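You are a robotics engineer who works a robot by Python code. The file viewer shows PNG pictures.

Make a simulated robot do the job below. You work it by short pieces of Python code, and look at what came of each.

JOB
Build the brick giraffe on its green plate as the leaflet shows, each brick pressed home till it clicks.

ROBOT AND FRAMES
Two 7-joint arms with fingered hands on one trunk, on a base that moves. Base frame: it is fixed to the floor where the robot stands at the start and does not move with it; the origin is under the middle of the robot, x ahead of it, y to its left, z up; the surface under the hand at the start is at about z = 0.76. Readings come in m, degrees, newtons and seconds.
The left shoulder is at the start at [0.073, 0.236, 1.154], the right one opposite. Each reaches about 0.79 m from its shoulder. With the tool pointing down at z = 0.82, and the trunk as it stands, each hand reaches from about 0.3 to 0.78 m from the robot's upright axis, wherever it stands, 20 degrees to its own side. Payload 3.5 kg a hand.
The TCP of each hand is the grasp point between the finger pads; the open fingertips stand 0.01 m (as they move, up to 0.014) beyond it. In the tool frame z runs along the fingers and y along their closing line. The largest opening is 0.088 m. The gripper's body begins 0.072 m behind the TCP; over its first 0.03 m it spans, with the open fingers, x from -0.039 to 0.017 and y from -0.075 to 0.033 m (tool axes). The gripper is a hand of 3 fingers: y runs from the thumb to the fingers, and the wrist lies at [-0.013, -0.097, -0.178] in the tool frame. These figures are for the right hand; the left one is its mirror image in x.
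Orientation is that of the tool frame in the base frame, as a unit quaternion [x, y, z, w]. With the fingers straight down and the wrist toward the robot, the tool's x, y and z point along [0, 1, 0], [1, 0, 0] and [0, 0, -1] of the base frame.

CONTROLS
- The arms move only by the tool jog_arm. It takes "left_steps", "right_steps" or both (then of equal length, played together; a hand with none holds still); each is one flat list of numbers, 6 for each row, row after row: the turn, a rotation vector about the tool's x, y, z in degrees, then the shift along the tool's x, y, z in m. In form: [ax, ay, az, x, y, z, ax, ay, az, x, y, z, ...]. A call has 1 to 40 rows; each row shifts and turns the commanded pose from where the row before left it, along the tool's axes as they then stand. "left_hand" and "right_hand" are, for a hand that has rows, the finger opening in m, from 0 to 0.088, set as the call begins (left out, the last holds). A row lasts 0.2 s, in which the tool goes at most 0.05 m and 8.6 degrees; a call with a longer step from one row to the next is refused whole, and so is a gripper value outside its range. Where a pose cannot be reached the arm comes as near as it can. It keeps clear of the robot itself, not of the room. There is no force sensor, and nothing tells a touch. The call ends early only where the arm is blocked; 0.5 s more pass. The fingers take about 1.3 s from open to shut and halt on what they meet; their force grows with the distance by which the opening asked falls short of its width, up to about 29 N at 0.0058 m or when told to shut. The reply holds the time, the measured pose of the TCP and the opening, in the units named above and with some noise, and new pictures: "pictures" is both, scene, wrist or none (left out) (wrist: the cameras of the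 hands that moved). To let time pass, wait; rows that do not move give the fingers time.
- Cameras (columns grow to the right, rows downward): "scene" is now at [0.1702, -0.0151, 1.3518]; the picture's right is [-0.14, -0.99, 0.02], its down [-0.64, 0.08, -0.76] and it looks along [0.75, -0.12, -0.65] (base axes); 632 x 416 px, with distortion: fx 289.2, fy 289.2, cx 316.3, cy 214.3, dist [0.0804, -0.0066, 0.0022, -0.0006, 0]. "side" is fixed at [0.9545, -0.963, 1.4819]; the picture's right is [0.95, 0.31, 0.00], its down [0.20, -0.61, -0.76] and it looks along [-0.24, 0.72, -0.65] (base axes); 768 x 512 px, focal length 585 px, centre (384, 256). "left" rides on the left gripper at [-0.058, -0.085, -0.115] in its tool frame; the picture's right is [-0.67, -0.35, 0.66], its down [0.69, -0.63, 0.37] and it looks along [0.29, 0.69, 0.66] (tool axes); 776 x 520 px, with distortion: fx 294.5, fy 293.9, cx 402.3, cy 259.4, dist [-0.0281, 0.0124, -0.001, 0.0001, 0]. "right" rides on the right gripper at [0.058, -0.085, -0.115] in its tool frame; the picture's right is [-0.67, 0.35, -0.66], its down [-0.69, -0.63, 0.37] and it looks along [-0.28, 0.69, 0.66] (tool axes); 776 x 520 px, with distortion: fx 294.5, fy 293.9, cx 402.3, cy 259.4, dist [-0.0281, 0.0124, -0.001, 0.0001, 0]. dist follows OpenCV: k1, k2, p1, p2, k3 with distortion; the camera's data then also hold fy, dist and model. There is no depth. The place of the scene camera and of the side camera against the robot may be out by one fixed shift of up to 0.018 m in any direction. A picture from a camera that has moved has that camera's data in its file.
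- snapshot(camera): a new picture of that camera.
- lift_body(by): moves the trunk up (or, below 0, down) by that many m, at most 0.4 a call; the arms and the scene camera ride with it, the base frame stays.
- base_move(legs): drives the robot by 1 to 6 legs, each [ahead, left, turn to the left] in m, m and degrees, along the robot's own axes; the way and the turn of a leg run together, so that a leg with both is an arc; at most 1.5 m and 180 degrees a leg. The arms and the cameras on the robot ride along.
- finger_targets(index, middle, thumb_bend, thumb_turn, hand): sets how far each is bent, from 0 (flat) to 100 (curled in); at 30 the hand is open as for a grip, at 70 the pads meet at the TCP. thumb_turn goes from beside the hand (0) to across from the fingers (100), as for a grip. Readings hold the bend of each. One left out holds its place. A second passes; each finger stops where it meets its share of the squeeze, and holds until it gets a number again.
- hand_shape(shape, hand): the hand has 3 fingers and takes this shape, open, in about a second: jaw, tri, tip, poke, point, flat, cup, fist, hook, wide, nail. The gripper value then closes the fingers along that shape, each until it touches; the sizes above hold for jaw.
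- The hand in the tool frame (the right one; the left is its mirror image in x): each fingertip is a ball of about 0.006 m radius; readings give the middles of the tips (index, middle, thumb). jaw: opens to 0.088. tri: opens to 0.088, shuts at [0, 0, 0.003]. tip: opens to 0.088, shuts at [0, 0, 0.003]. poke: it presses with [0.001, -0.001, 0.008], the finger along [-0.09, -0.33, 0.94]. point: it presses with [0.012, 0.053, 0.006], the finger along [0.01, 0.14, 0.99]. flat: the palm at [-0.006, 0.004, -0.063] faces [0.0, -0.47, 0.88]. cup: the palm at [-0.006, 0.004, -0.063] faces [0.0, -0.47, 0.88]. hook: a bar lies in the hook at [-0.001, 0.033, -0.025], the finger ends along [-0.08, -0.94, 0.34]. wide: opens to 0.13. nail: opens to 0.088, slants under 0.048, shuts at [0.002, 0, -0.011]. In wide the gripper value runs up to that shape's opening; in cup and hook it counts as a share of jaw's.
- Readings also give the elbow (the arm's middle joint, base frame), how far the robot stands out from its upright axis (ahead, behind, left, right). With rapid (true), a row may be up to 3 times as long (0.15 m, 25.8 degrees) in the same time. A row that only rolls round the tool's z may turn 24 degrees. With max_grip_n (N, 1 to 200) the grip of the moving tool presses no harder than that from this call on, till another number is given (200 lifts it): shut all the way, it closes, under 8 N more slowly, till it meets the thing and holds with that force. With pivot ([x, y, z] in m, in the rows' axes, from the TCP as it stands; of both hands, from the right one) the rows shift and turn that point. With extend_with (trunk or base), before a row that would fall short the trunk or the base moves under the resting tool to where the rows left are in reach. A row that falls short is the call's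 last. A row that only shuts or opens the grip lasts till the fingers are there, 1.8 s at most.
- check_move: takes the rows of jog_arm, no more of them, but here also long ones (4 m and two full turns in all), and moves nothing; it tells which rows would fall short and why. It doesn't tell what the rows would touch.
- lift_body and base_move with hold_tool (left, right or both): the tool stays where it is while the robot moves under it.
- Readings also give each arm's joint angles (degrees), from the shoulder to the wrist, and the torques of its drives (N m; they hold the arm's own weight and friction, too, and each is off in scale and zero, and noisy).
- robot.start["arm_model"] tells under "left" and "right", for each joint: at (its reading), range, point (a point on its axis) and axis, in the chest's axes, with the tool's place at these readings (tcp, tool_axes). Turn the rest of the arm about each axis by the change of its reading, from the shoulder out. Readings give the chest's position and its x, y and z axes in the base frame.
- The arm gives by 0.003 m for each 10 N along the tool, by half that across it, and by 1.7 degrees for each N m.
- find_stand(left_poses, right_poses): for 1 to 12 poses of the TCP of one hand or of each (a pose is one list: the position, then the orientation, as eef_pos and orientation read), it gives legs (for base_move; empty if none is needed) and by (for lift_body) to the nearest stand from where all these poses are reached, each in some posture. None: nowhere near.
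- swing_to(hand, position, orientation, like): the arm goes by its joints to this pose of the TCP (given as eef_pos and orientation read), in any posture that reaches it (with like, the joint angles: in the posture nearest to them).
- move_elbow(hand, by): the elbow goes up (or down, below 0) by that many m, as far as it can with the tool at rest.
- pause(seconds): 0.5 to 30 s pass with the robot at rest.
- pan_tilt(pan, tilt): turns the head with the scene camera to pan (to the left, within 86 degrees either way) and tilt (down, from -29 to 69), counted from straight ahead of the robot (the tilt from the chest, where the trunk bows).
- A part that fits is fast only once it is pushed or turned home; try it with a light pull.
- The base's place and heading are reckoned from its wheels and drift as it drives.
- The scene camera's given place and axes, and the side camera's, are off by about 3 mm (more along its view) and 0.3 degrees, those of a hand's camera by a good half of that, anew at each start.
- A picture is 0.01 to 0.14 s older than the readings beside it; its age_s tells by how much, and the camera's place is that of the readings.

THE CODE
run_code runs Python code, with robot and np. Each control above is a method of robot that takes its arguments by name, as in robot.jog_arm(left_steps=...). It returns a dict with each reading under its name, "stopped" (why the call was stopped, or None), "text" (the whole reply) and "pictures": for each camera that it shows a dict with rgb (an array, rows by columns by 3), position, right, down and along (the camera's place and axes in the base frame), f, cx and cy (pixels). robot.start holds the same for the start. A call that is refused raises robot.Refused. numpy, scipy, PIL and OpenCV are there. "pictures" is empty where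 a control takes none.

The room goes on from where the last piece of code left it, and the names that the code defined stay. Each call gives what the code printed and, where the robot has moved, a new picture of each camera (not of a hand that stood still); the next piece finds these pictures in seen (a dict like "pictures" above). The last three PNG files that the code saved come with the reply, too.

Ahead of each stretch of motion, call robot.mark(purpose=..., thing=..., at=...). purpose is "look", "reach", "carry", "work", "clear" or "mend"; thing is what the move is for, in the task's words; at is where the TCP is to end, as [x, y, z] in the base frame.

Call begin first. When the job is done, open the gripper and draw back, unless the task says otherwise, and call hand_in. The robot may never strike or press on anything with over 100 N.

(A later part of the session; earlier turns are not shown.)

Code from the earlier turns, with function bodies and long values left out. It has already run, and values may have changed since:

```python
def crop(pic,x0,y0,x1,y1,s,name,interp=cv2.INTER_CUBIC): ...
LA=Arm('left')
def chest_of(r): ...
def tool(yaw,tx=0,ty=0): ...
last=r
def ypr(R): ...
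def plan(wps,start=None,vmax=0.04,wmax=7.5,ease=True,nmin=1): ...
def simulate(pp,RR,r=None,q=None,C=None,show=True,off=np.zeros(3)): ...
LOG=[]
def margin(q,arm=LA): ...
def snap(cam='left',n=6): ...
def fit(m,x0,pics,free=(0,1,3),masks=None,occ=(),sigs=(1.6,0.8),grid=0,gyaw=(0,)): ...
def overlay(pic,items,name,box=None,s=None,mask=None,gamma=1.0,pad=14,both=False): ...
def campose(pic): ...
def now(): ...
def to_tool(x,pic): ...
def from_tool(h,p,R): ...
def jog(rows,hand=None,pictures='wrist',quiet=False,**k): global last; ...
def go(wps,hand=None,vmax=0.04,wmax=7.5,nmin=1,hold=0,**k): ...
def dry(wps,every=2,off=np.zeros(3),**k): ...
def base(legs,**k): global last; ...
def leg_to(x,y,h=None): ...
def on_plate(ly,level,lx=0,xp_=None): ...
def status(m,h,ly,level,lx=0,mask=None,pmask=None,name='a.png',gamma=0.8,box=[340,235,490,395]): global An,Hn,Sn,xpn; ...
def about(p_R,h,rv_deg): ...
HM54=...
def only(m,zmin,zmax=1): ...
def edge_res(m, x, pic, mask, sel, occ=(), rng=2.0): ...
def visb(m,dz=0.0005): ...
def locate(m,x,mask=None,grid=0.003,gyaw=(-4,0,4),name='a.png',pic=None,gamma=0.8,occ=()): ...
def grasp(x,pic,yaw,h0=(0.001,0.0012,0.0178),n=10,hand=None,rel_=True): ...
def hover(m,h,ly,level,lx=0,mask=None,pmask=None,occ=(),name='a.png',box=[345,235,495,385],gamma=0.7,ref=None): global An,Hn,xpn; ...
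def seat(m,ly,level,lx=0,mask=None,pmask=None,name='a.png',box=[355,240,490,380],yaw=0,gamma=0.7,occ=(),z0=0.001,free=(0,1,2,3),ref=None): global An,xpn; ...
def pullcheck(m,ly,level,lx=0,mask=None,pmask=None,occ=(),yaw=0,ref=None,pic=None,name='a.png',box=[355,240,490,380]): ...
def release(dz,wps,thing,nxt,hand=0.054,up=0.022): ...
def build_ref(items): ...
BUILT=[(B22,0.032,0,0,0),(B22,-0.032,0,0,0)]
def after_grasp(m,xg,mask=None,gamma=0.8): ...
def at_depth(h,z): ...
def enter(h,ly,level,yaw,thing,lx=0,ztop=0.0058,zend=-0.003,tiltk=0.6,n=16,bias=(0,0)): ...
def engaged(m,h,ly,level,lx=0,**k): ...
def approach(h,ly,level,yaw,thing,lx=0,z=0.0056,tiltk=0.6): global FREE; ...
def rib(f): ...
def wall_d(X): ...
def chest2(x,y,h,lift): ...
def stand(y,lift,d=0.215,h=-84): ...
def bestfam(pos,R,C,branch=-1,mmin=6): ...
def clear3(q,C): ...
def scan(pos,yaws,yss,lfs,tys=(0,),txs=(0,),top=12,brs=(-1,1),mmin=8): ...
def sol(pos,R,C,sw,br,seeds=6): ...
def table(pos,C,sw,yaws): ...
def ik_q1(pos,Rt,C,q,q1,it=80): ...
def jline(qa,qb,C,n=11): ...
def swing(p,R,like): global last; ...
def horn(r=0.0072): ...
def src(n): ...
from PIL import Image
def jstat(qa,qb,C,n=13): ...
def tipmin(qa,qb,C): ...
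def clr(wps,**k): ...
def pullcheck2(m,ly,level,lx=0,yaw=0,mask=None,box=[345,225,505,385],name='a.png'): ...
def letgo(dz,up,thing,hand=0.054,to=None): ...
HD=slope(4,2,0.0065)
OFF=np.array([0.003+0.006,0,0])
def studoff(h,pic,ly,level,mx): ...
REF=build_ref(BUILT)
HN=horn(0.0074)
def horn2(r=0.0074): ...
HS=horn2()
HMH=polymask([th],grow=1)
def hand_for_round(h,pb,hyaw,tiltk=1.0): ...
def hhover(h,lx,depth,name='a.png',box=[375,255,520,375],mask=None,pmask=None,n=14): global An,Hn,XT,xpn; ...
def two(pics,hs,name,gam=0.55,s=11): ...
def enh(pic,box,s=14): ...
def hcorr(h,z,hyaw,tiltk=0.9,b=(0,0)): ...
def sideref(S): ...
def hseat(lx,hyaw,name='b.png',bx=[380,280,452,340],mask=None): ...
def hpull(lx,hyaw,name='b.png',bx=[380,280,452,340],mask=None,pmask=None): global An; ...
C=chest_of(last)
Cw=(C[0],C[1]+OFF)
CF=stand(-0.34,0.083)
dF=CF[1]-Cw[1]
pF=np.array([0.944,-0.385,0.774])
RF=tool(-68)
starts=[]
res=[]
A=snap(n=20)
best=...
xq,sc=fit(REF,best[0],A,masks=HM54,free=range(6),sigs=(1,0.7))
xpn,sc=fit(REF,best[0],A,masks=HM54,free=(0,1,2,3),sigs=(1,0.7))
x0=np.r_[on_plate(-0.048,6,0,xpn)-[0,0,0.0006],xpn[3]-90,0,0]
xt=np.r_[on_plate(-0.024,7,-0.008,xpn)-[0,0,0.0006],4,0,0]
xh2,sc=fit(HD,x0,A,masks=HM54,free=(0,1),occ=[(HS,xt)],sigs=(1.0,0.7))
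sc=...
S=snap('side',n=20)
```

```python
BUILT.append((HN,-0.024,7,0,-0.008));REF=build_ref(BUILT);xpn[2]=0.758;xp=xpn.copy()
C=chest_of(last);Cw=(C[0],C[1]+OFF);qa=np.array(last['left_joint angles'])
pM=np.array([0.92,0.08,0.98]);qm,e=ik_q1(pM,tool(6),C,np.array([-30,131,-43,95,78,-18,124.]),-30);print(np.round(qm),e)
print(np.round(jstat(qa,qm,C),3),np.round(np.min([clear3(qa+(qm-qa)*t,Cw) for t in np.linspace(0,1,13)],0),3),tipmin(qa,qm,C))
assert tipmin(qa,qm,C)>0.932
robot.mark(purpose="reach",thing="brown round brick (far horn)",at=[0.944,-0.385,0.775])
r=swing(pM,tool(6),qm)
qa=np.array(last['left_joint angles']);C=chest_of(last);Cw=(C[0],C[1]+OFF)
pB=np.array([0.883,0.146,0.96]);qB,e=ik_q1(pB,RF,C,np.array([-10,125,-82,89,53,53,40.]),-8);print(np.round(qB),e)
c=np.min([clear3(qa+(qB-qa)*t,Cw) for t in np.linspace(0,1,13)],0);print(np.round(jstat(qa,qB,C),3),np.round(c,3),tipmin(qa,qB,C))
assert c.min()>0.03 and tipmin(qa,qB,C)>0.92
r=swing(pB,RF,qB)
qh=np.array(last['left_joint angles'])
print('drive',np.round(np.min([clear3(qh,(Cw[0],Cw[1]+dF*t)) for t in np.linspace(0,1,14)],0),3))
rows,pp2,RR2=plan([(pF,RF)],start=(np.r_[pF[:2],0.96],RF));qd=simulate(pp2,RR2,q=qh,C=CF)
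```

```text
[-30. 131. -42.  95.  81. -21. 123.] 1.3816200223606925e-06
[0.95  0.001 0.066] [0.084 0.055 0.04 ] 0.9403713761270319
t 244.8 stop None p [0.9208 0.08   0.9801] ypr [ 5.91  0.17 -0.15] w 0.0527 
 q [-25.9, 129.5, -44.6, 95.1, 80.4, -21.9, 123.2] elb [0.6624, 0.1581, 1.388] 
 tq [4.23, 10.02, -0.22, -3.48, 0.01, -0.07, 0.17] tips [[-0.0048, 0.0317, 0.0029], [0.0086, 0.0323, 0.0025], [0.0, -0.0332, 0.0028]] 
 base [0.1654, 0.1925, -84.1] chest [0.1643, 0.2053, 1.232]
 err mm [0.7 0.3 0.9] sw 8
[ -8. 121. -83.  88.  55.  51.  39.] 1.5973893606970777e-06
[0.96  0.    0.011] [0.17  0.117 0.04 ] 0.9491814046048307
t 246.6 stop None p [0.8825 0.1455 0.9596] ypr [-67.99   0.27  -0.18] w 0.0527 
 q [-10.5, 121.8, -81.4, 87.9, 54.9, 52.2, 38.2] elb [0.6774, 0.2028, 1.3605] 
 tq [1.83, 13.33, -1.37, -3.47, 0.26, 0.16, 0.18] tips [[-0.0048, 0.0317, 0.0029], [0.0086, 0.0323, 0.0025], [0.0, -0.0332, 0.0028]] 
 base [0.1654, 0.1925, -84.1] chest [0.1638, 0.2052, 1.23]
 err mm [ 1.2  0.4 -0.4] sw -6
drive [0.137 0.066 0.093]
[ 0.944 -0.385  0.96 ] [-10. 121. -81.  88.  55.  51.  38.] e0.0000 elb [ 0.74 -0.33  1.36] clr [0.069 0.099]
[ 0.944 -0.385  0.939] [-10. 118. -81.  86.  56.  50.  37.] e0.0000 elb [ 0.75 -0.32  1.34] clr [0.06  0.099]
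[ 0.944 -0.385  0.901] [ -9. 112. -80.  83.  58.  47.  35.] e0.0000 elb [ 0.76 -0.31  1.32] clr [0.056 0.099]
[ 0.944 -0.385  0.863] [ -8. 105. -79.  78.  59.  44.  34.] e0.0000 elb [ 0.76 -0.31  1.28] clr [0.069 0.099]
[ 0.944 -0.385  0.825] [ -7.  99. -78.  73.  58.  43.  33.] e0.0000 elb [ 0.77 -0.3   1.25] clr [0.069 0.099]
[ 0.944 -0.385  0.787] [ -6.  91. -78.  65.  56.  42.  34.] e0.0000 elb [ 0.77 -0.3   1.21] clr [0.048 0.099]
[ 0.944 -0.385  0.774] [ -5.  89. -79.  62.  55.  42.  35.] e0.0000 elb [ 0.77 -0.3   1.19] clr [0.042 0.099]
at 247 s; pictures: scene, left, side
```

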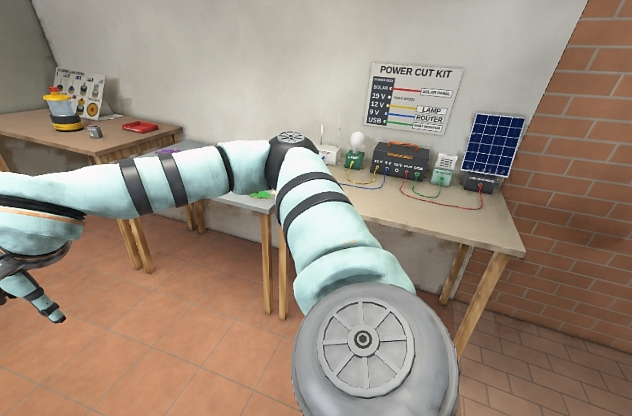

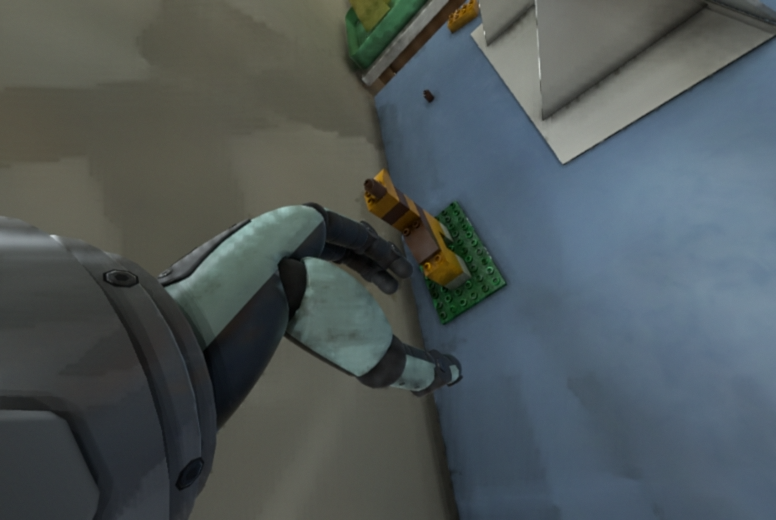

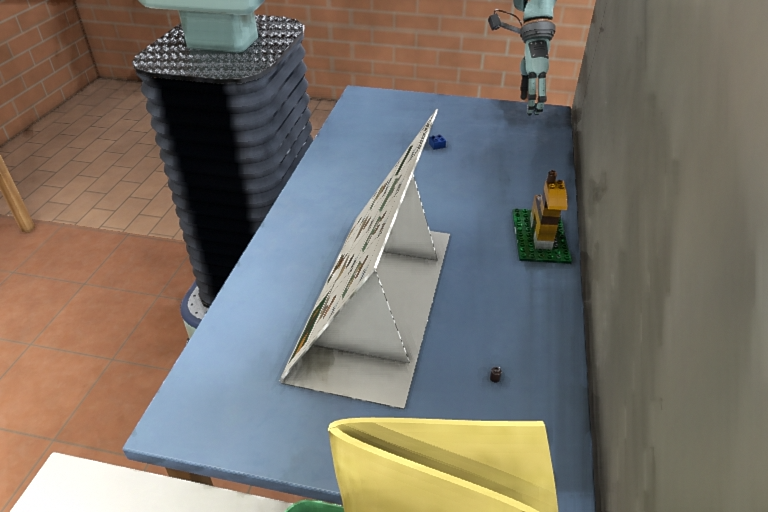

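```python
print(leg_to(0.2165,-0.342,-84))
robot.mark(purpose="reach",thing="brown round brick (far horn)",at=[0.935,-0.377,0.775])
r=base([leg_to(0.2165,-0.342,-84)])
CMD=list(now());print(CMD[0],ypr(CMD[1]))
A=snap(n=10)
xh2_,sc=fit(HS,[0.933,-0.376,0.758,-68],A,masks=HM54,free=(0,1),grid=0.014,sigs=(1.3,0.7));print(xh2_,sc)
overlay(A,[(HS,xh2_)],'a.png',both=True,gamma=0.7,mask=HM54)
OFF=np.r_[np.array([0.944,-0.385])-xh2_[:2],0];print('OFF',OFF)
pg=xh2_[:3]-RF@np.array([0.0005,0.0015,0.0168])
q=dry([(pg+[0,0,0.08],RF),(pg,RF)],off=OFF,every=1)
```

```text
[0.536917628553868, -0.004581848186853232, 0.09999999999999432]
t 250.3 stop None p [ 0.9367 -0.3858  0.9604] ypr [-67.85   0.27  -0.18] w 0.0527 
 q [-10.5, 121.8, -81.4, 87.9, 54.9, 52.2, 38.3] elb [0.73, -0.3295, 1.3599] 
 tq [0.91, 13.34, -1.61, -3.61, 0.32, 0.28, 0.13] tips [[-0.0048, 0.0317, 0.0029], [0.0086, 0.0323, 0.0025], [0.0, -0.0332, 0.0028]] 
 base [0.2164, -0.3398, -83.9] chest [0.216, -0.3282, 1.2304]
[ 0.9358 -0.3862  0.9612] [-67.9704   0.0473  -0.0545]
[  0.9349  -0.3812   0.758  -68.       0.       0.    ] 0.5628035045293379
OFF [ 0.0091 -0.0038  0.    ]
[ 0.936 -0.386  0.961] [-10. 122. -81.  88.  55.  52.  39.] e0.0000 elb [ 0.73 -0.33  1.36] clr [0.07  0.099]
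[ 0.935 -0.384  0.94 ] [-10. 118. -81.  86.  56.  50.  37.] e0.0000 elb [ 0.74 -0.32  1.35] clr [0.061 0.099]
[ 0.934 -0.382  0.902] [ -9. 112. -80.  83.  58.  48.  34.] e0.0000 elb [ 0.75 -0.32  1.32] clr [0.056 0.1  ]
[ 0.934 -0.38   0.864] [ -9. 106. -80.  79.  59.  46.  33.] e0.0000 elb [ 0.75 -0.31  1.28] clr [0.068 0.1  ]
[ 0.934 -0.38   0.826] [ -7.  99. -79.  73.  59.  44.  32.] e0.0000 elb [ 0.76 -0.3   1.25] clr [0.069 0.1  ]
[ 0.934 -0.38   0.788] [ -6.  92. -79.  66.  57.  43.  33.] e0.0000 elb [ 0.76 -0.3   1.21] clr [0.048 0.1  ]
[ 0.934 -0.38   0.775] [ -5.  89. -79.  63.  56.  43.  34.] e0.0000 elb [ 0.76 -0.3   1.2 ] clr [0.042 0.1  ]
6 ['every row is in reach', 'left fingertips at the last pose, as now bent (base frame): [[0.94, -0.412, 0.771], [0.953, -0.406, 0.771], [0.921, -0.35, 0.771]]']
at 250 s; pictures: scene, right, left, side, a.png
```

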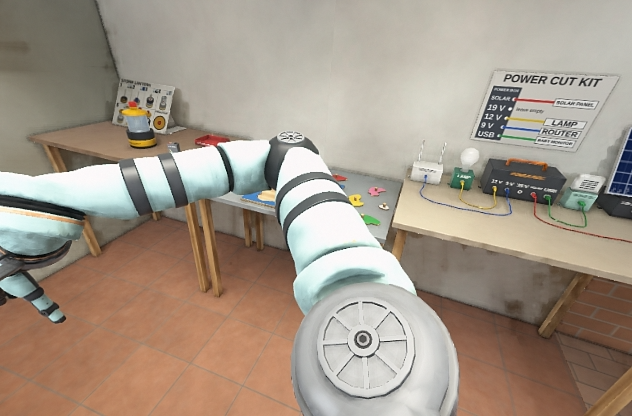

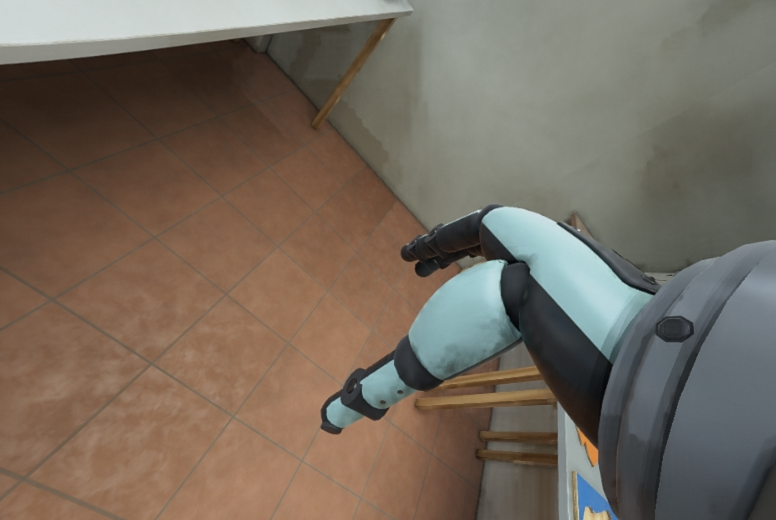

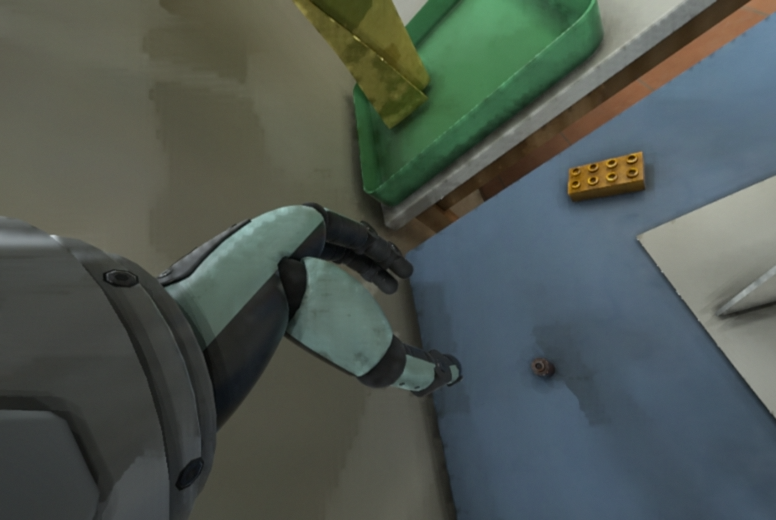

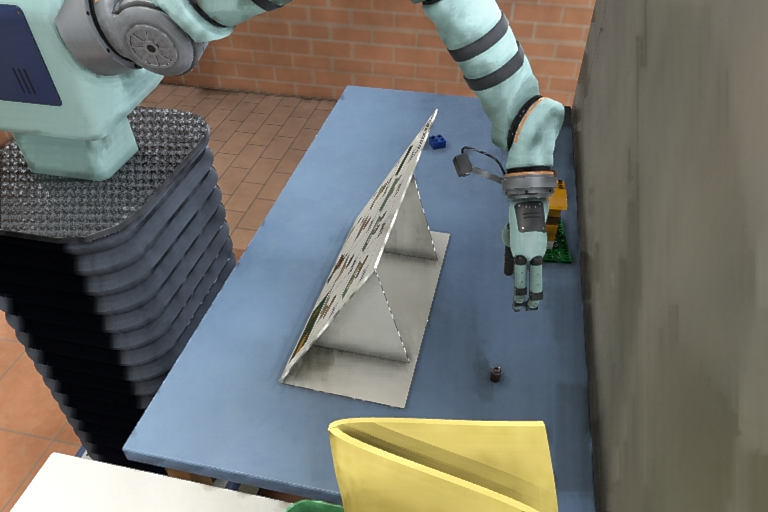

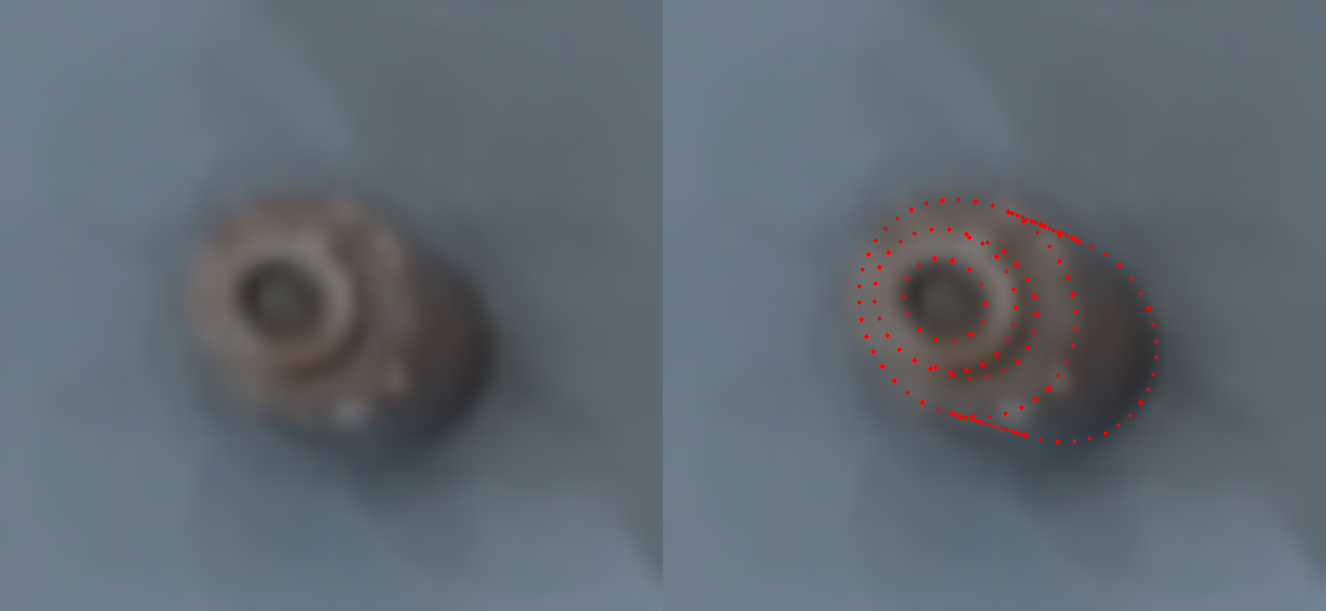

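```python
robot.mark(purpose="reach",thing="brown round brick (far horn)",at=list(map(float,pg)))
r=go([(pg+[0,0,0.08],RF),(pg+[0,0,0.028],RF)],vmax=0.035)
A=snap(n=14)
xg,sc=fit(HS,xh2_,A,masks=HM54,free=(0,1),grid=0.004,sigs=(1.3,0.7));print(xg[:3],sc,np.round(to_tool(xg,A)[0]*1e3,2))
x2,sc=fit(HS,xg,A,masks=HM54,free=(0,1,2),sigs=(0.7,));print(x2[:3],sc)
overlay(A,[(HS,xg)],'a.png',both=True,gamma=0.7,mask=HM54)
```

```text
t 252.0 stop None p [ 0.933  -0.3794  0.8016] ypr [-67.99   0.27  -0.18] w 0.0527 
 q [-7.3, 94.9, -78.7, 69.3, 58.2, 43.5, 32.1] elb [0.7586, -0.2982, 1.2268] 
 tq [0.92, 13.84, -0.28, -2.95, 0.29, 0.17, 0.12] tips [[-0.0048, 0.0317, 0.0029], [0.0086, 0.0323, 0.0025], [0.0, -0.0332, 0.0028]] 
 base [0.2164, -0.3397, -83.9] chest [0.2154, -0.3279, 1.2288]
 cam-pose [ 0.9331 -0.3792  0.8016] [-68.06   0.16  -0.1 ] | err mm [-0.7  0.8 -1.2] deg [ 0.11  0.16 -0.06] sw 1
[ 0.9343 -0.381   0.758 ] 0.8256228197970196 [ 0.52  2.21 43.55]
[ 0.9343 -0.381   0.758 ] 0.8256249991974806
at 252 s; pictures: scene, left, side, a.png
```

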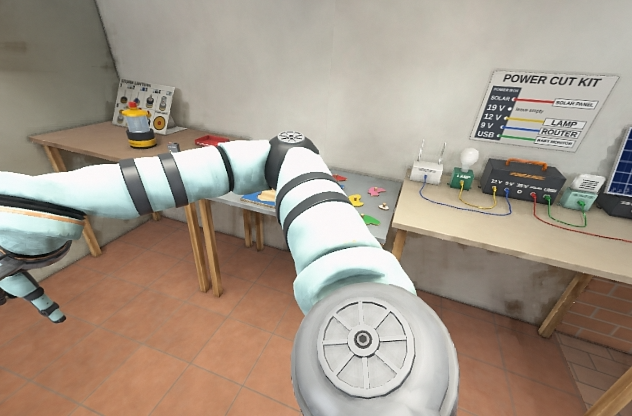

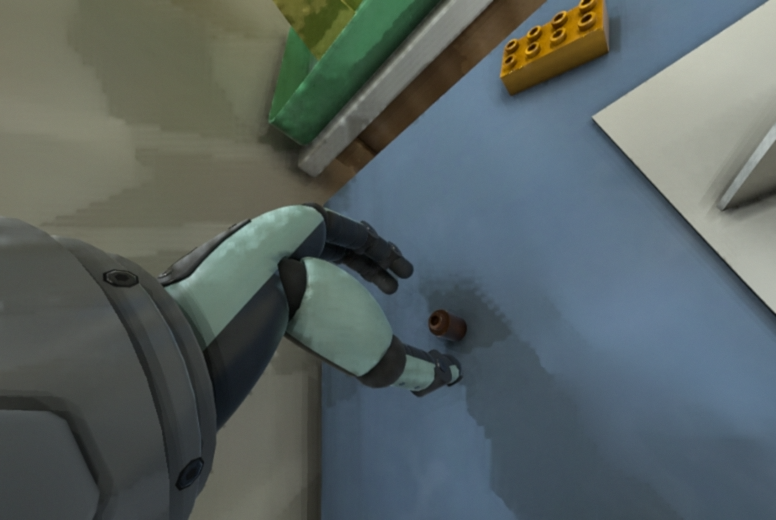

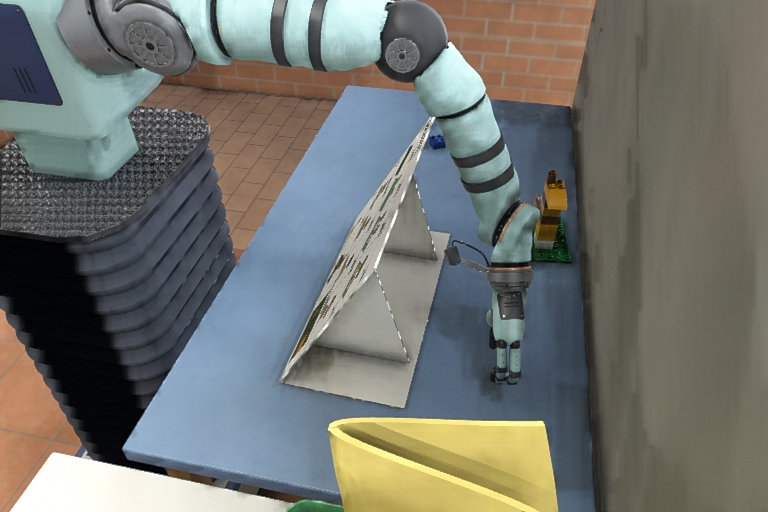

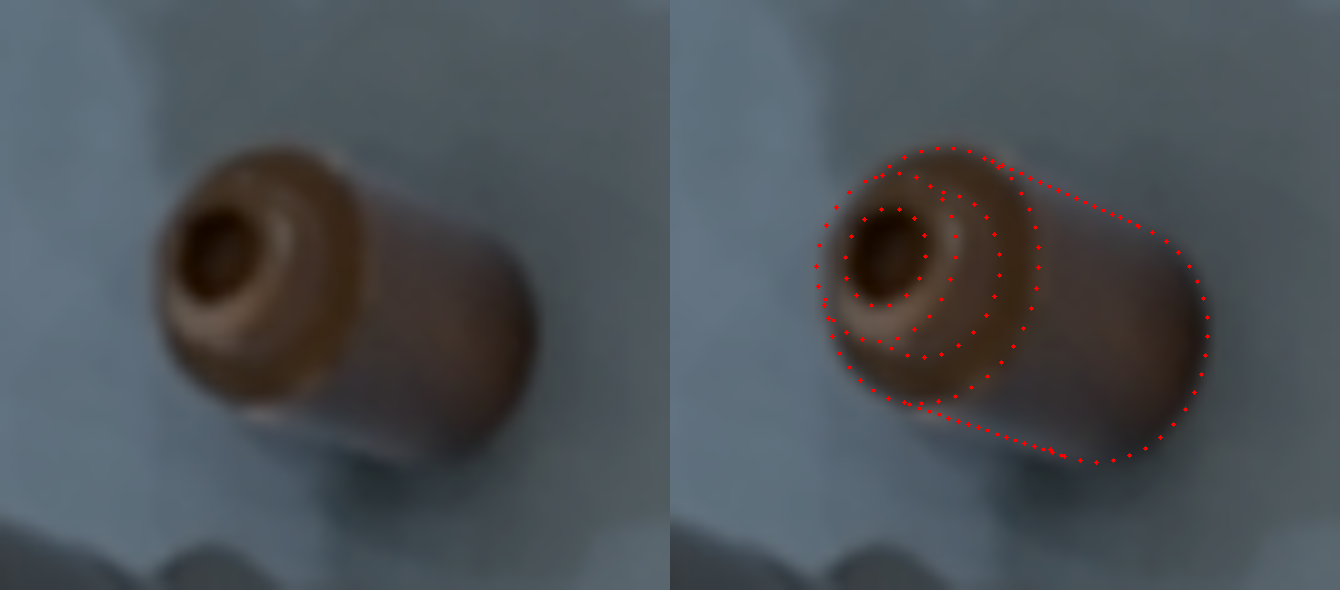

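```python
pt=CMD[0]+CMD[1]@np.array([0.0,0.0005,0.0275])
r=go([(pt+[0,0,0.014],RF),(pt,RF)],vmax=0.012,hand=0.034)
A2=snap(n=14)
x,sc=fit(HS,xg,A2,free=(0,1),grid=0.002,sigs=(1.3,0.7));x2,sc2=fit(HS,x,A2,free=(0,1,2),sigs=(0.7,))
h_pre=to_tool(x,A2);print(np.round(h_pre[0]*1e3,2),sc,np.round(to_tool(x2,A2)[0]*1e3,2),sc2,CMD[0])
overlay(A2,[(HS,x)],'a.png',box=[375,265,460,345],both=True,gamma=0.6)
```

```text
t 253.3 stop None p [ 0.9322 -0.3796  0.7746] ypr [-67.85   0.27  -0.18] w 0.034 
 q [-6.2, 89.6, -78.7, 63.7, 56.5, 42.9, 33.2] elb [0.757, -0.2991, 1.2013] 
 tq [0.18, 14.54, -0.24, -2.91, 0.33, 0.19, 0.12] tips [[-0.0052, 0.0219, 0.0035], [0.0088, 0.0234, 0.0025], [-0.0002, -0.0239, 0.0031]] 
 base [0.2164, -0.3397, -83.9] chest [0.2155, -0.3279, 1.2288]
 cam-pose [ 0.9331 -0.3815  0.7765] [-68.     0.07  -0.02] | err mm [-0.9 -1.1  1.2] deg [ 0.05  0.04 -0.  ] sw 2
[ 1.32  2.57 18.48] 0.7150950548165874 [ 0.36  1.27 16.61] 0.7261071369297574 [ 0.934  -0.3805  0.7753]
at 253 s; pictures: scene, left, side, a.png
```

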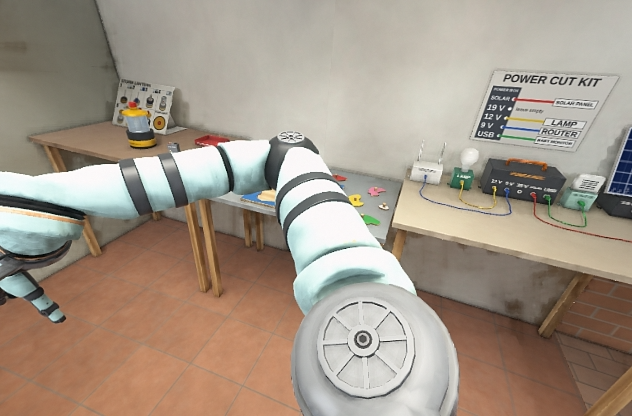

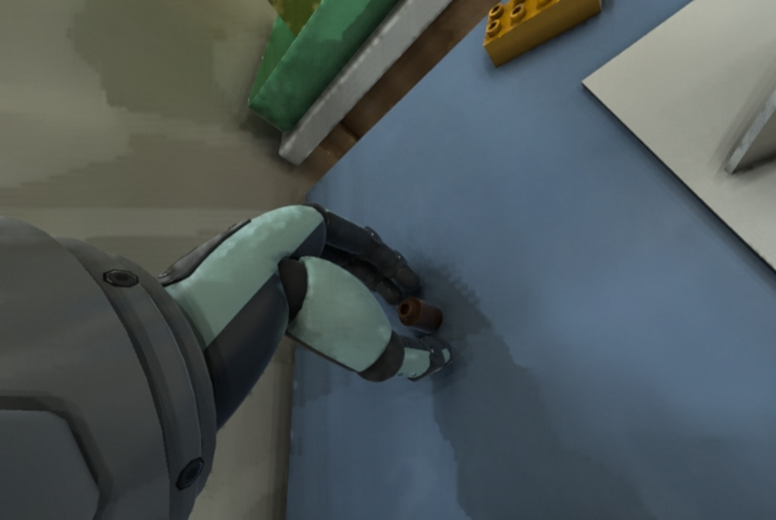

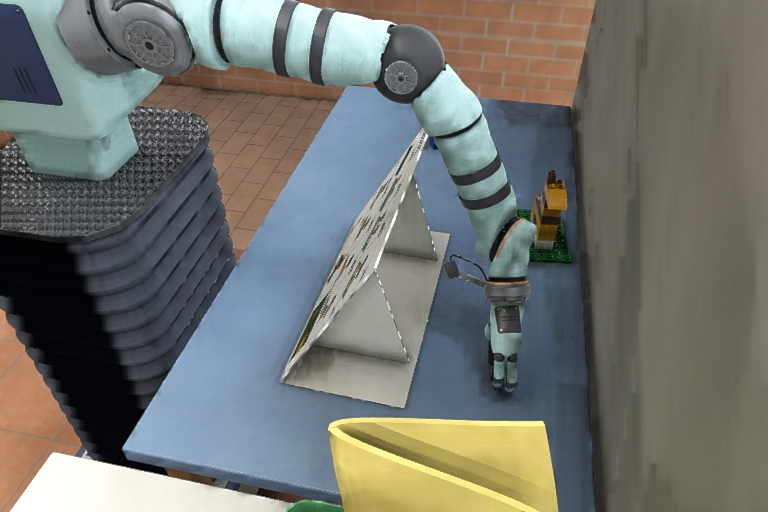

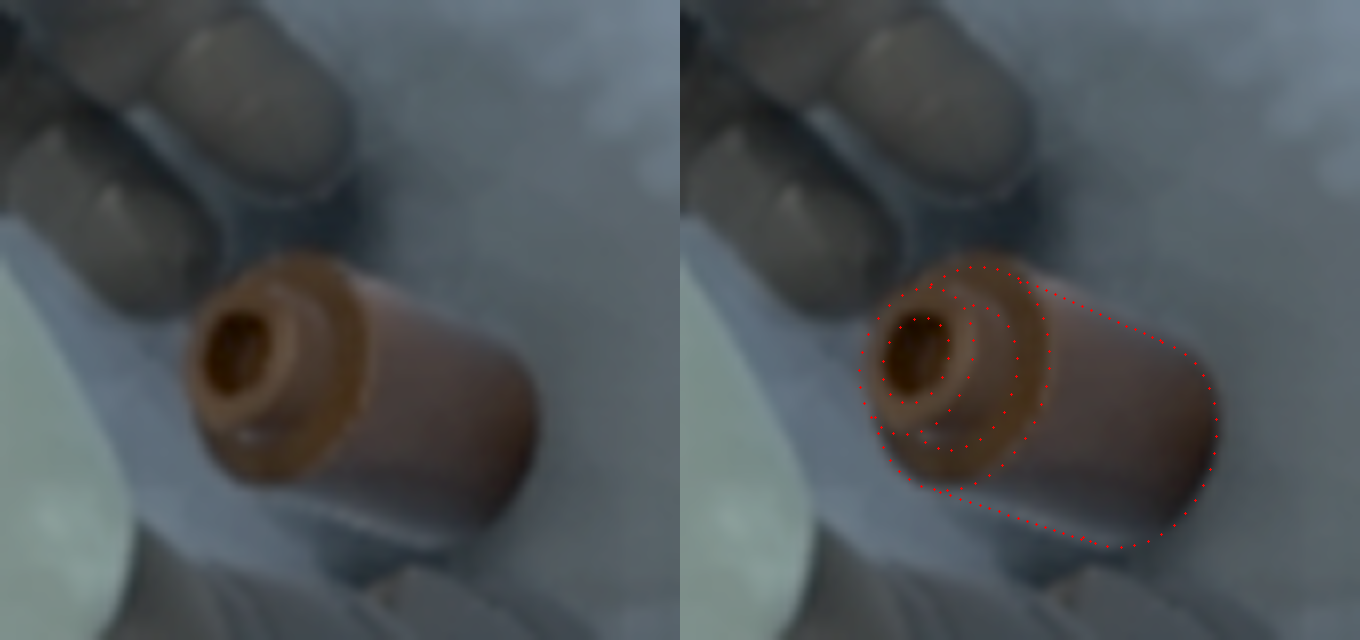

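```python
import inspect
A=snap(n=8)
Image.fromarray(A['rgb']).save('a.png')
S=robot.snapshot(camera='side')['pictures']['side'];Image.fromarray(S['rgb']).save('b.png')
Image.fromarray(enh(A,[360,230,520,370],5)).save('c.png')
print(campose(A)[0])
```

```text
[ 0.9331 -0.3815  0.7765]
at 253 s; pictures: a.png, b.png, c.png
```

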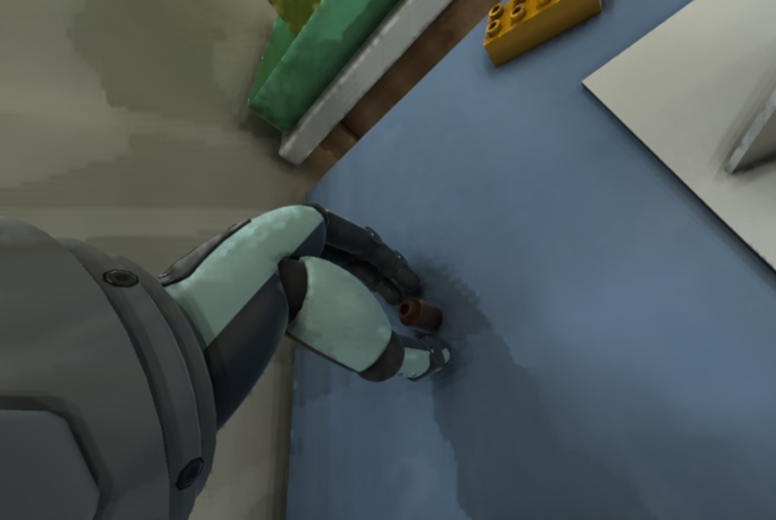

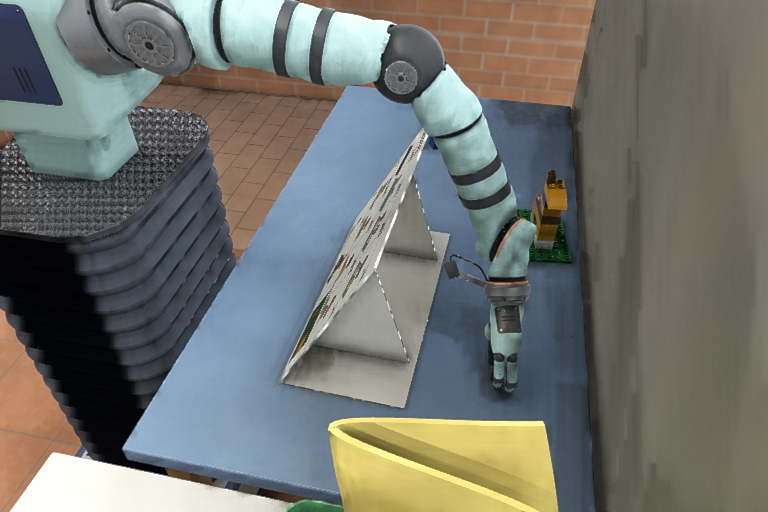

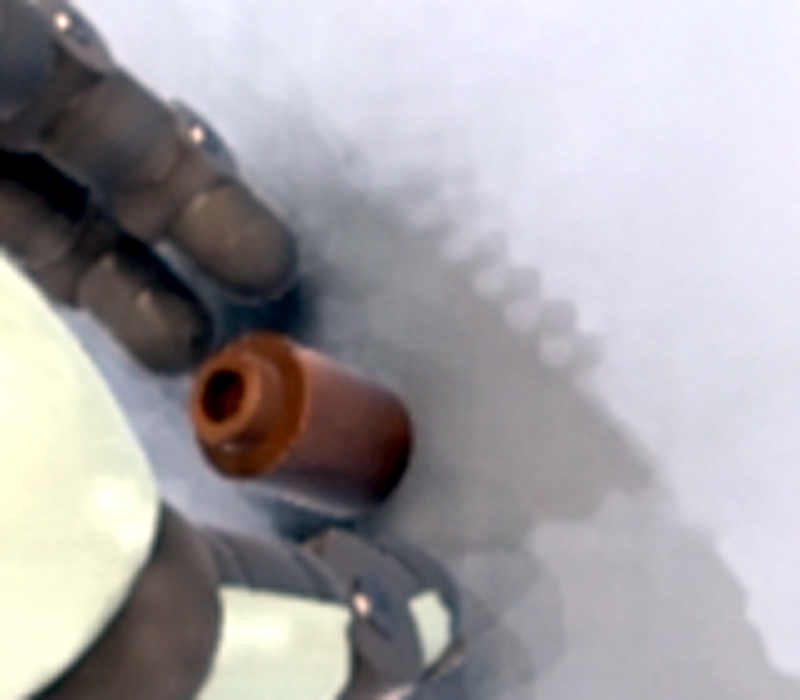

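```python
robot.mark(purpose="reach",thing="second brown horn brick",at=list(map(float,CMD[0])))
r=jog(np.zeros((1,6)),hand=0,max_grip_n=7)
A3=snap(n=14)
p,R=campose(A3)
x0=from_tool((np.array([0.0015,0.0,0.0168]),np.array([[0,1,0],[1,0,0],[0,0,-1.]])),p,R);print(x0)
x,sc=fit(HS,x0,A3,masks=HMH,free=(0,1),grid=0.003,sigs=(1.2,0.7));print(x,sc)
x,sc=fit(HS,x,A3,masks=HMH,free=(0,1,4,5),sigs=(1.0,0.7));print(x,sc)
h2=at_depth(to_tool(x,A3),0.0168);print(np.round(h2[0]*1e3,2),np.round(np.degrees(h2[1][:2,2]),1))
overlay(A3,[(HS,x)],'a.png',box=[375,255,470,360],both=True,gamma=0.6,mask=HMH)
Image.fromarray(enh(A3,[360,260,470,370],8)).save('c.png')
```

```text
t 254.8 stop None p [ 0.9327 -0.3794  0.7743] ypr [-67.99   0.27  -0.18] w 0.0103 
 q [-6.1, 89.4, -78.8, 63.4, 56.3, 42.9, 33.4] elb [0.759, -0.2993, 1.1948] 
 tq [1.06, 13.76, -0.5, -3.39, 0.18, 0.25, 0.17] tips [[-0.0053, 0.0103, 0.003], [0.0093, 0.0074, 0.0036], [0.0003, -0.013, 0.0018]] 
 base [0.2164, -0.3397, -83.9] chest [0.2155, -0.3279, 1.2288]
 cam-pose [ 0.9335 -0.3814  0.7762] [-68.04   0.09   0.01] | err mm [-0.5 -1.   0.9] deg [ 0.09  0.03 -0.04] sw 2
[  0.9349  -0.3808   0.7594 -68.036    0.0891   0.0071]
[  0.9333  -0.3815   0.7594 -68.036    0.0891   0.0071] 0.7294940618951018
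[  0.9334  -0.3822   0.7594 -68.036   -2.2377  -0.4903] 0.7397093394100489
[-0.34  0.66 16.8 ] [ 0.5 -2.3]
at 255 s; pictures: scene, left, side, a.png, c.png
```

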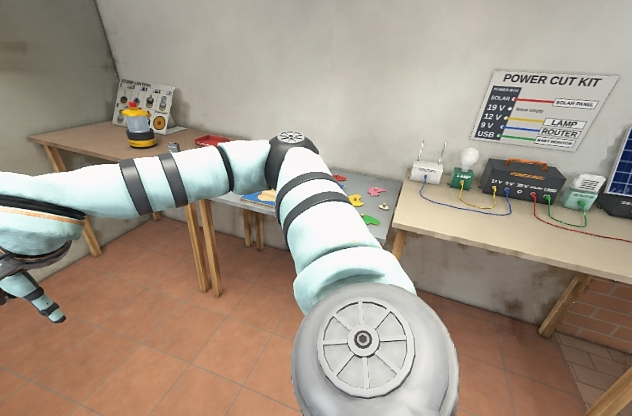

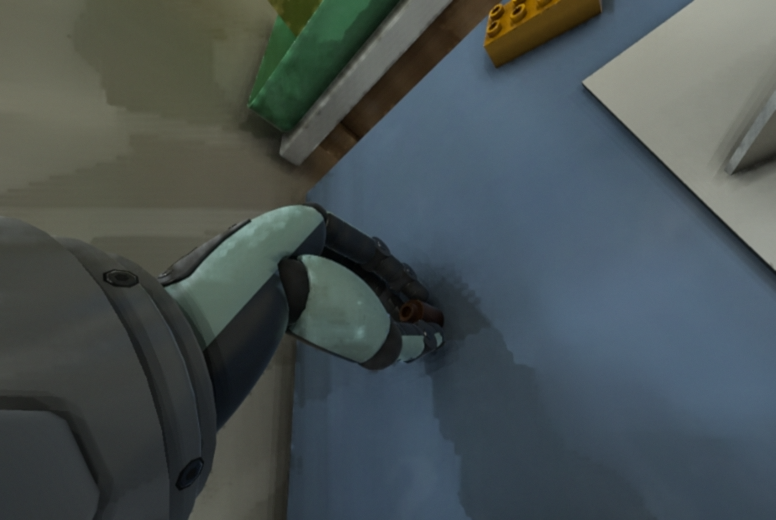

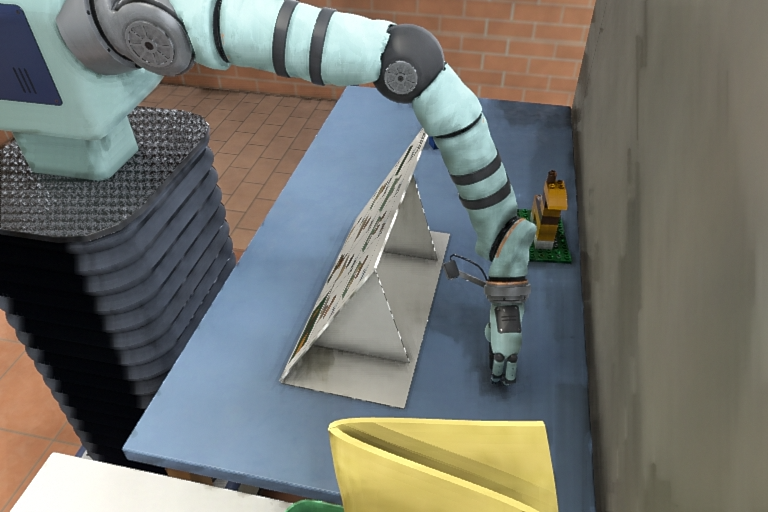

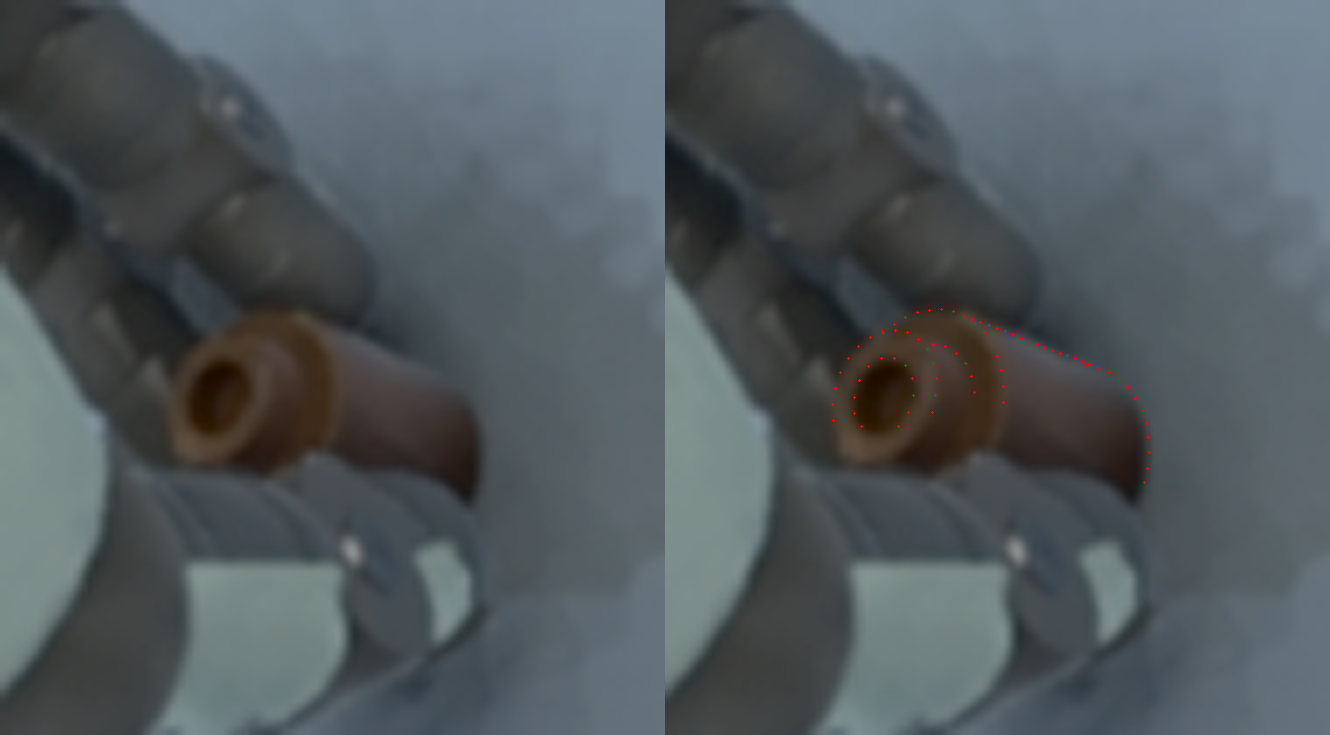

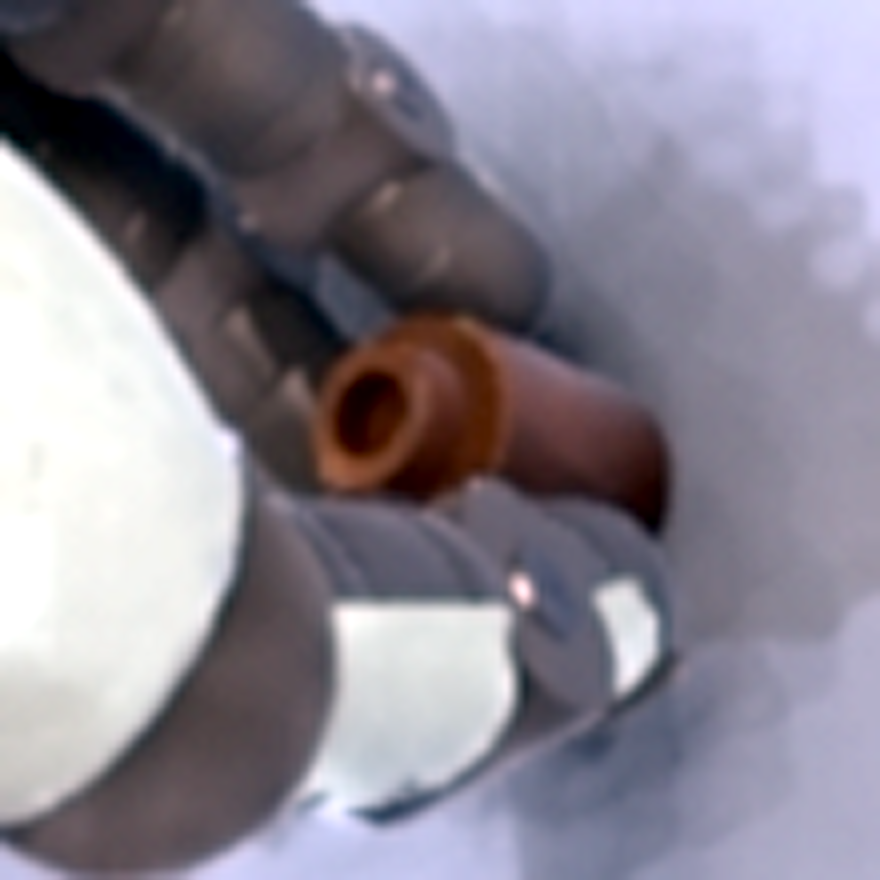

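```python
pb=None
for r_ in LOG[-30:]:
    print(r_['clock'],r_['robot x, y, heading'],r_['left_eef_pos'],np.round(r_['left_joint angles']),r_['left_grip_width'],r_['chest position'][2])
clr([(np.r_[CMD[0][:2],0.96],CMD[1])])
```

```text
206.0 [0.1655, 0.1925, -84.1] [0.9432, -0.0413, 0.8756] [  52.   92. -103.   68.   78.  -41.  115.] 0.0236 1.2304
207.3 [0.1654, 0.1925, -84.1] [0.9449, -0.0412, 0.8786] [  53.   93. -103.   69.   78.  -42.  115.] 0.0224 1.2303
207.7 [0.1654, 0.1925, -84.1] [0.944, -0.0422, 0.877] [  52.   93. -103.   69.   78.  -42.  115.] 0.0224 1.2311
210.5 [0.1655, 0.1925, -84.1] [0.9283, 0.0262, 0.911] [  50.  107. -103.   86.   72.  -41.  121.] 0.0516 1.2311
213.3 [0.1654, 0.1925, -84.1] [0.927, 0.2311, 0.8143] [-44.  92. -27.  78.  32. -24. 144.] 0.0516 1.2329
214.4 [0.1655, 0.1925, -84.1] [0.9388, 0.2319, 0.7739] [-31.  84. -35.  68.  36. -22. 133.] 0.0516 1.2329
215.9 [0.1655, 0.1925, -84.1] [0.939, 0.2317, 0.7743] [-31.  84. -35.  68.  36. -22. 133.] 0.0247 1.2329
219.6 [0.1654, 0.1925, -84.1] [0.9467, -0.0424, 0.9088] [  0.  64.  15.  70.  54. -88.  93.] 0.024 1.2307
220.9 [0.1655, 0.1925, -84.1] [0.9448, -0.0388, 0.902] [  0.  64.  14.  69.  54. -87.  91.] 0.024 1.2307
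221.9 [0.1655, 0.1925, -84.1] [0.9447, -0.0412, 0.8984] [  1.  63.  13.  68.  53. -86.  91.] 0.024 1.2315
223.2 [0.1655, 0.1925, -84.1] [0.9453, -0.0419, 0.8945] [  2.  63.  12.  67.  52. -85.  90.] 0.0216 1.231
224.5 [0.1654, 0.1925, -84.1] [0.9459, -0.0412, 0.8968] [  1.  63.  13.  68.  53. -86.  91.] 0.0232 1.2309
224.9 [0.1654, 0.1925, -84.1] [0.9455, -0.0422, 0.8946] [  1.  63.  13.  68.  53. -86.  91.] 0.0233 1.231
229.1 [0.1655, 0.1925, -84.1] [0.8144, 0.2098, 0.8011] [-49.  36.  28. 105.  34. -68.  95.] 0.052 1.2285
230.3 [0.1654, 0.1925, -84.1] [0.815, 0.2114, 0.7738] [-46.  35.  25. 100.  30. -63.  95.] 0.0341 1.2311
232.0 [0.1655, 0.1925, -84.1] [0.8151, 0.2113, 0.774] [-46.  35.  25. 100.  30. -63.  95.] 0.0066 1.2311
234.9 [0.1654, 0.1925, -84.1] [0.9353, -0.0349, 0.925] [ -3.  65.  15.  76.  56. -95.  99.] 0.0054 1.2298
235.7 [0.1654, 0.1925, -84.1] [0.9355, -0.0358, 0.9205] [ -2.  65.  16.  74.  58. -94.  97.] 0.0059 1.2298
236.2 [0.1654, 0.1925, -84.1] [0.9349, -0.0376, 0.9187] [ -2.  65.  15.  74.  57. -94.  97.] 0.0059 1.2298
237.3 [0.1655, 0.1925, -84.1] [0.9354, -0.0371, 0.9152] [ -2.  65.  15.  73.  57. -93.  96.] 0.0051 1.2298
238.4 [0.1654, 0.1925, -84.1] [0.9352, -0.0388, 0.9121] [ -1.  64.  15.  72.  56. -92.  96.] 0.0062 1.229
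239.6 [0.1655, 0.1925, -84.1] [0.9344, -0.0364, 0.9153] [ -2.  65.  14.  73.  58. -93.  97.] 0.0053 1.2297
240.3 [0.1654, 0.1925, -84.1] [0.934, -0.0394, 0.9143] [ -2.  65.  14.  73.  58. -92.  97.] 0.005 1.2298
242.8 [0.1654, 0.1925, -84.1] [0.935, -0.0366, 0.95] [ -3.  68.  18.  76.  62. -98.  98.] 0.0528 1.2298
244.8 [0.1654, 0.1925, -84.1] [0.9208, 0.08, 0.9801] [-26. 130. -45.  95.  80. -22. 123.] 0.0527 1.232
246.6 [0.1654, 0.1925, -84.1] [0.8825, 0.1455, 0.9596] [-10. 122. -81.  88.  55.  52.  38.] 0.0527 1.23
250.3 [0.2164, -0.3398, -83.9] [0.9367, -0.3858, 0.9604] [-10. 122. -81.  88.  55.  52.  38.] 0.0527 1.2304
252.0 [0.2164, -0.3397, -83.9] [0.933, -0.3794, 0.8016] [ -7.  95. -79.  69.  58.  44.  32.] 0.0527 1.2288
253.3 [0.2164, -0.3397, -83.9] [0.9322, -0.3796, 0.7746] [ -6.  90. -79.  64.  56.  43.  33.] 0.034 1.2288
254.8 [0.2164, -0.3397, -83.9] [0.9327, -0.3794, 0.7743] [ -6.  89. -79.  63.  56.  43.  33.] 0.0103 1.2288
clear [0.042 0.055 0.1  ] margin 25 end q [-12. 122. -81.  88.  56.  53.  37.] 6
at 255 s; pictures: none, as the robot has not moved
```

```python
tgt=on_plate(-0.024,7,0.008,xpn)+[0.009,0,0];print(tgt)
q0=np.array([-12,122,-81,88,56,53,37.])
for y in (-0.02,0.01,0.04,0.07,0.10):
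  for hy in (-68,-72):
    C=stand(y,0.08)
    p0=LA.fk(q0,C)[0];q=q0.copy()
    pe=tgt+[0,0,0.0168]
    for t in np.linspace(0,1,10):
        q,e=LA.ik(p0+(pe-p0)*t,tool(hy),C,q)
    print(y,hy,np.round(p0,3),np.round(q),'e%.4f'%e,'marg %.0f'%margin(q),np.round(clear3(q,C),3),'reach %.3f'%np.linalg.norm(LA.fk(q,C)[2][5]-LA.fk(q,C)[2][1]))
```

```text
[ 0.9831 -0.0311  0.8984]
-0.02 -68 [ 0.911 -0.06   0.962] [-12. 102. -79.  55.  39.  61.  52.] e0.0000 marg 45 [0.163 0.141 0.022] reach 0.548
-0.02 -72 [ 0.911 -0.06   0.962] [-12. 101. -79.  51.  35.  65.  50.] e0.0000 marg 46 [0.161 0.148 0.02 ] reach 0.554
0.01 -68 [ 0.908 -0.03   0.962] [-10. 103. -76.  55.  34.  56.  57.] e0.0000 marg 44 [0.168 0.141 0.022] reach 0.547
0.01 -72 [ 0.908 -0.03   0.962] [ -9. 101. -76.  52.  30.  60.  56.] e0.0000 marg 46 [0.168 0.148 0.02 ] reach 0.554
0.04 -68 [ 0.904 -0.     0.962] [ -7. 102. -72.  55.  28.  51.  64.] e0.0000 marg 45 [0.174 0.141 0.022] reach 0.548
0.04 -72 [ 0.904 -0.     0.962] [ -6. 101. -72.  51.  24.  56.  62.] e0.0000 marg 46 [0.174 0.148 0.02 ] reach 0.555
0.07 -68 [0.901 0.03  0.962] [ -3. 101. -68.  53.  20.  47.  72.] e0.0000 marg 46 [0.179 0.141 0.022] reach 0.551
0.07 -72 [0.901 0.03  0.962] [ -2.  99. -69.  50.  16.  52.  69.] e0.0000 marg 48 [0.178 0.148 0.02 ] reach 0.557
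0.1 -68 [0.898 0.06  0.962] [  1.  99. -66.  51.  10.  45.  80.] e0.0000 marg 48 [0.182 0.141 0.022] reach 0.555
0.1 -72 [0.898 0.06  0.962] [  3.  97. -67.  47.   7.  50.  77.] e0.0000 marg 45 [0.182 0.148 0.02 ] reach 0.561
at 255 s; pictures: none, as the robot has not moved
```

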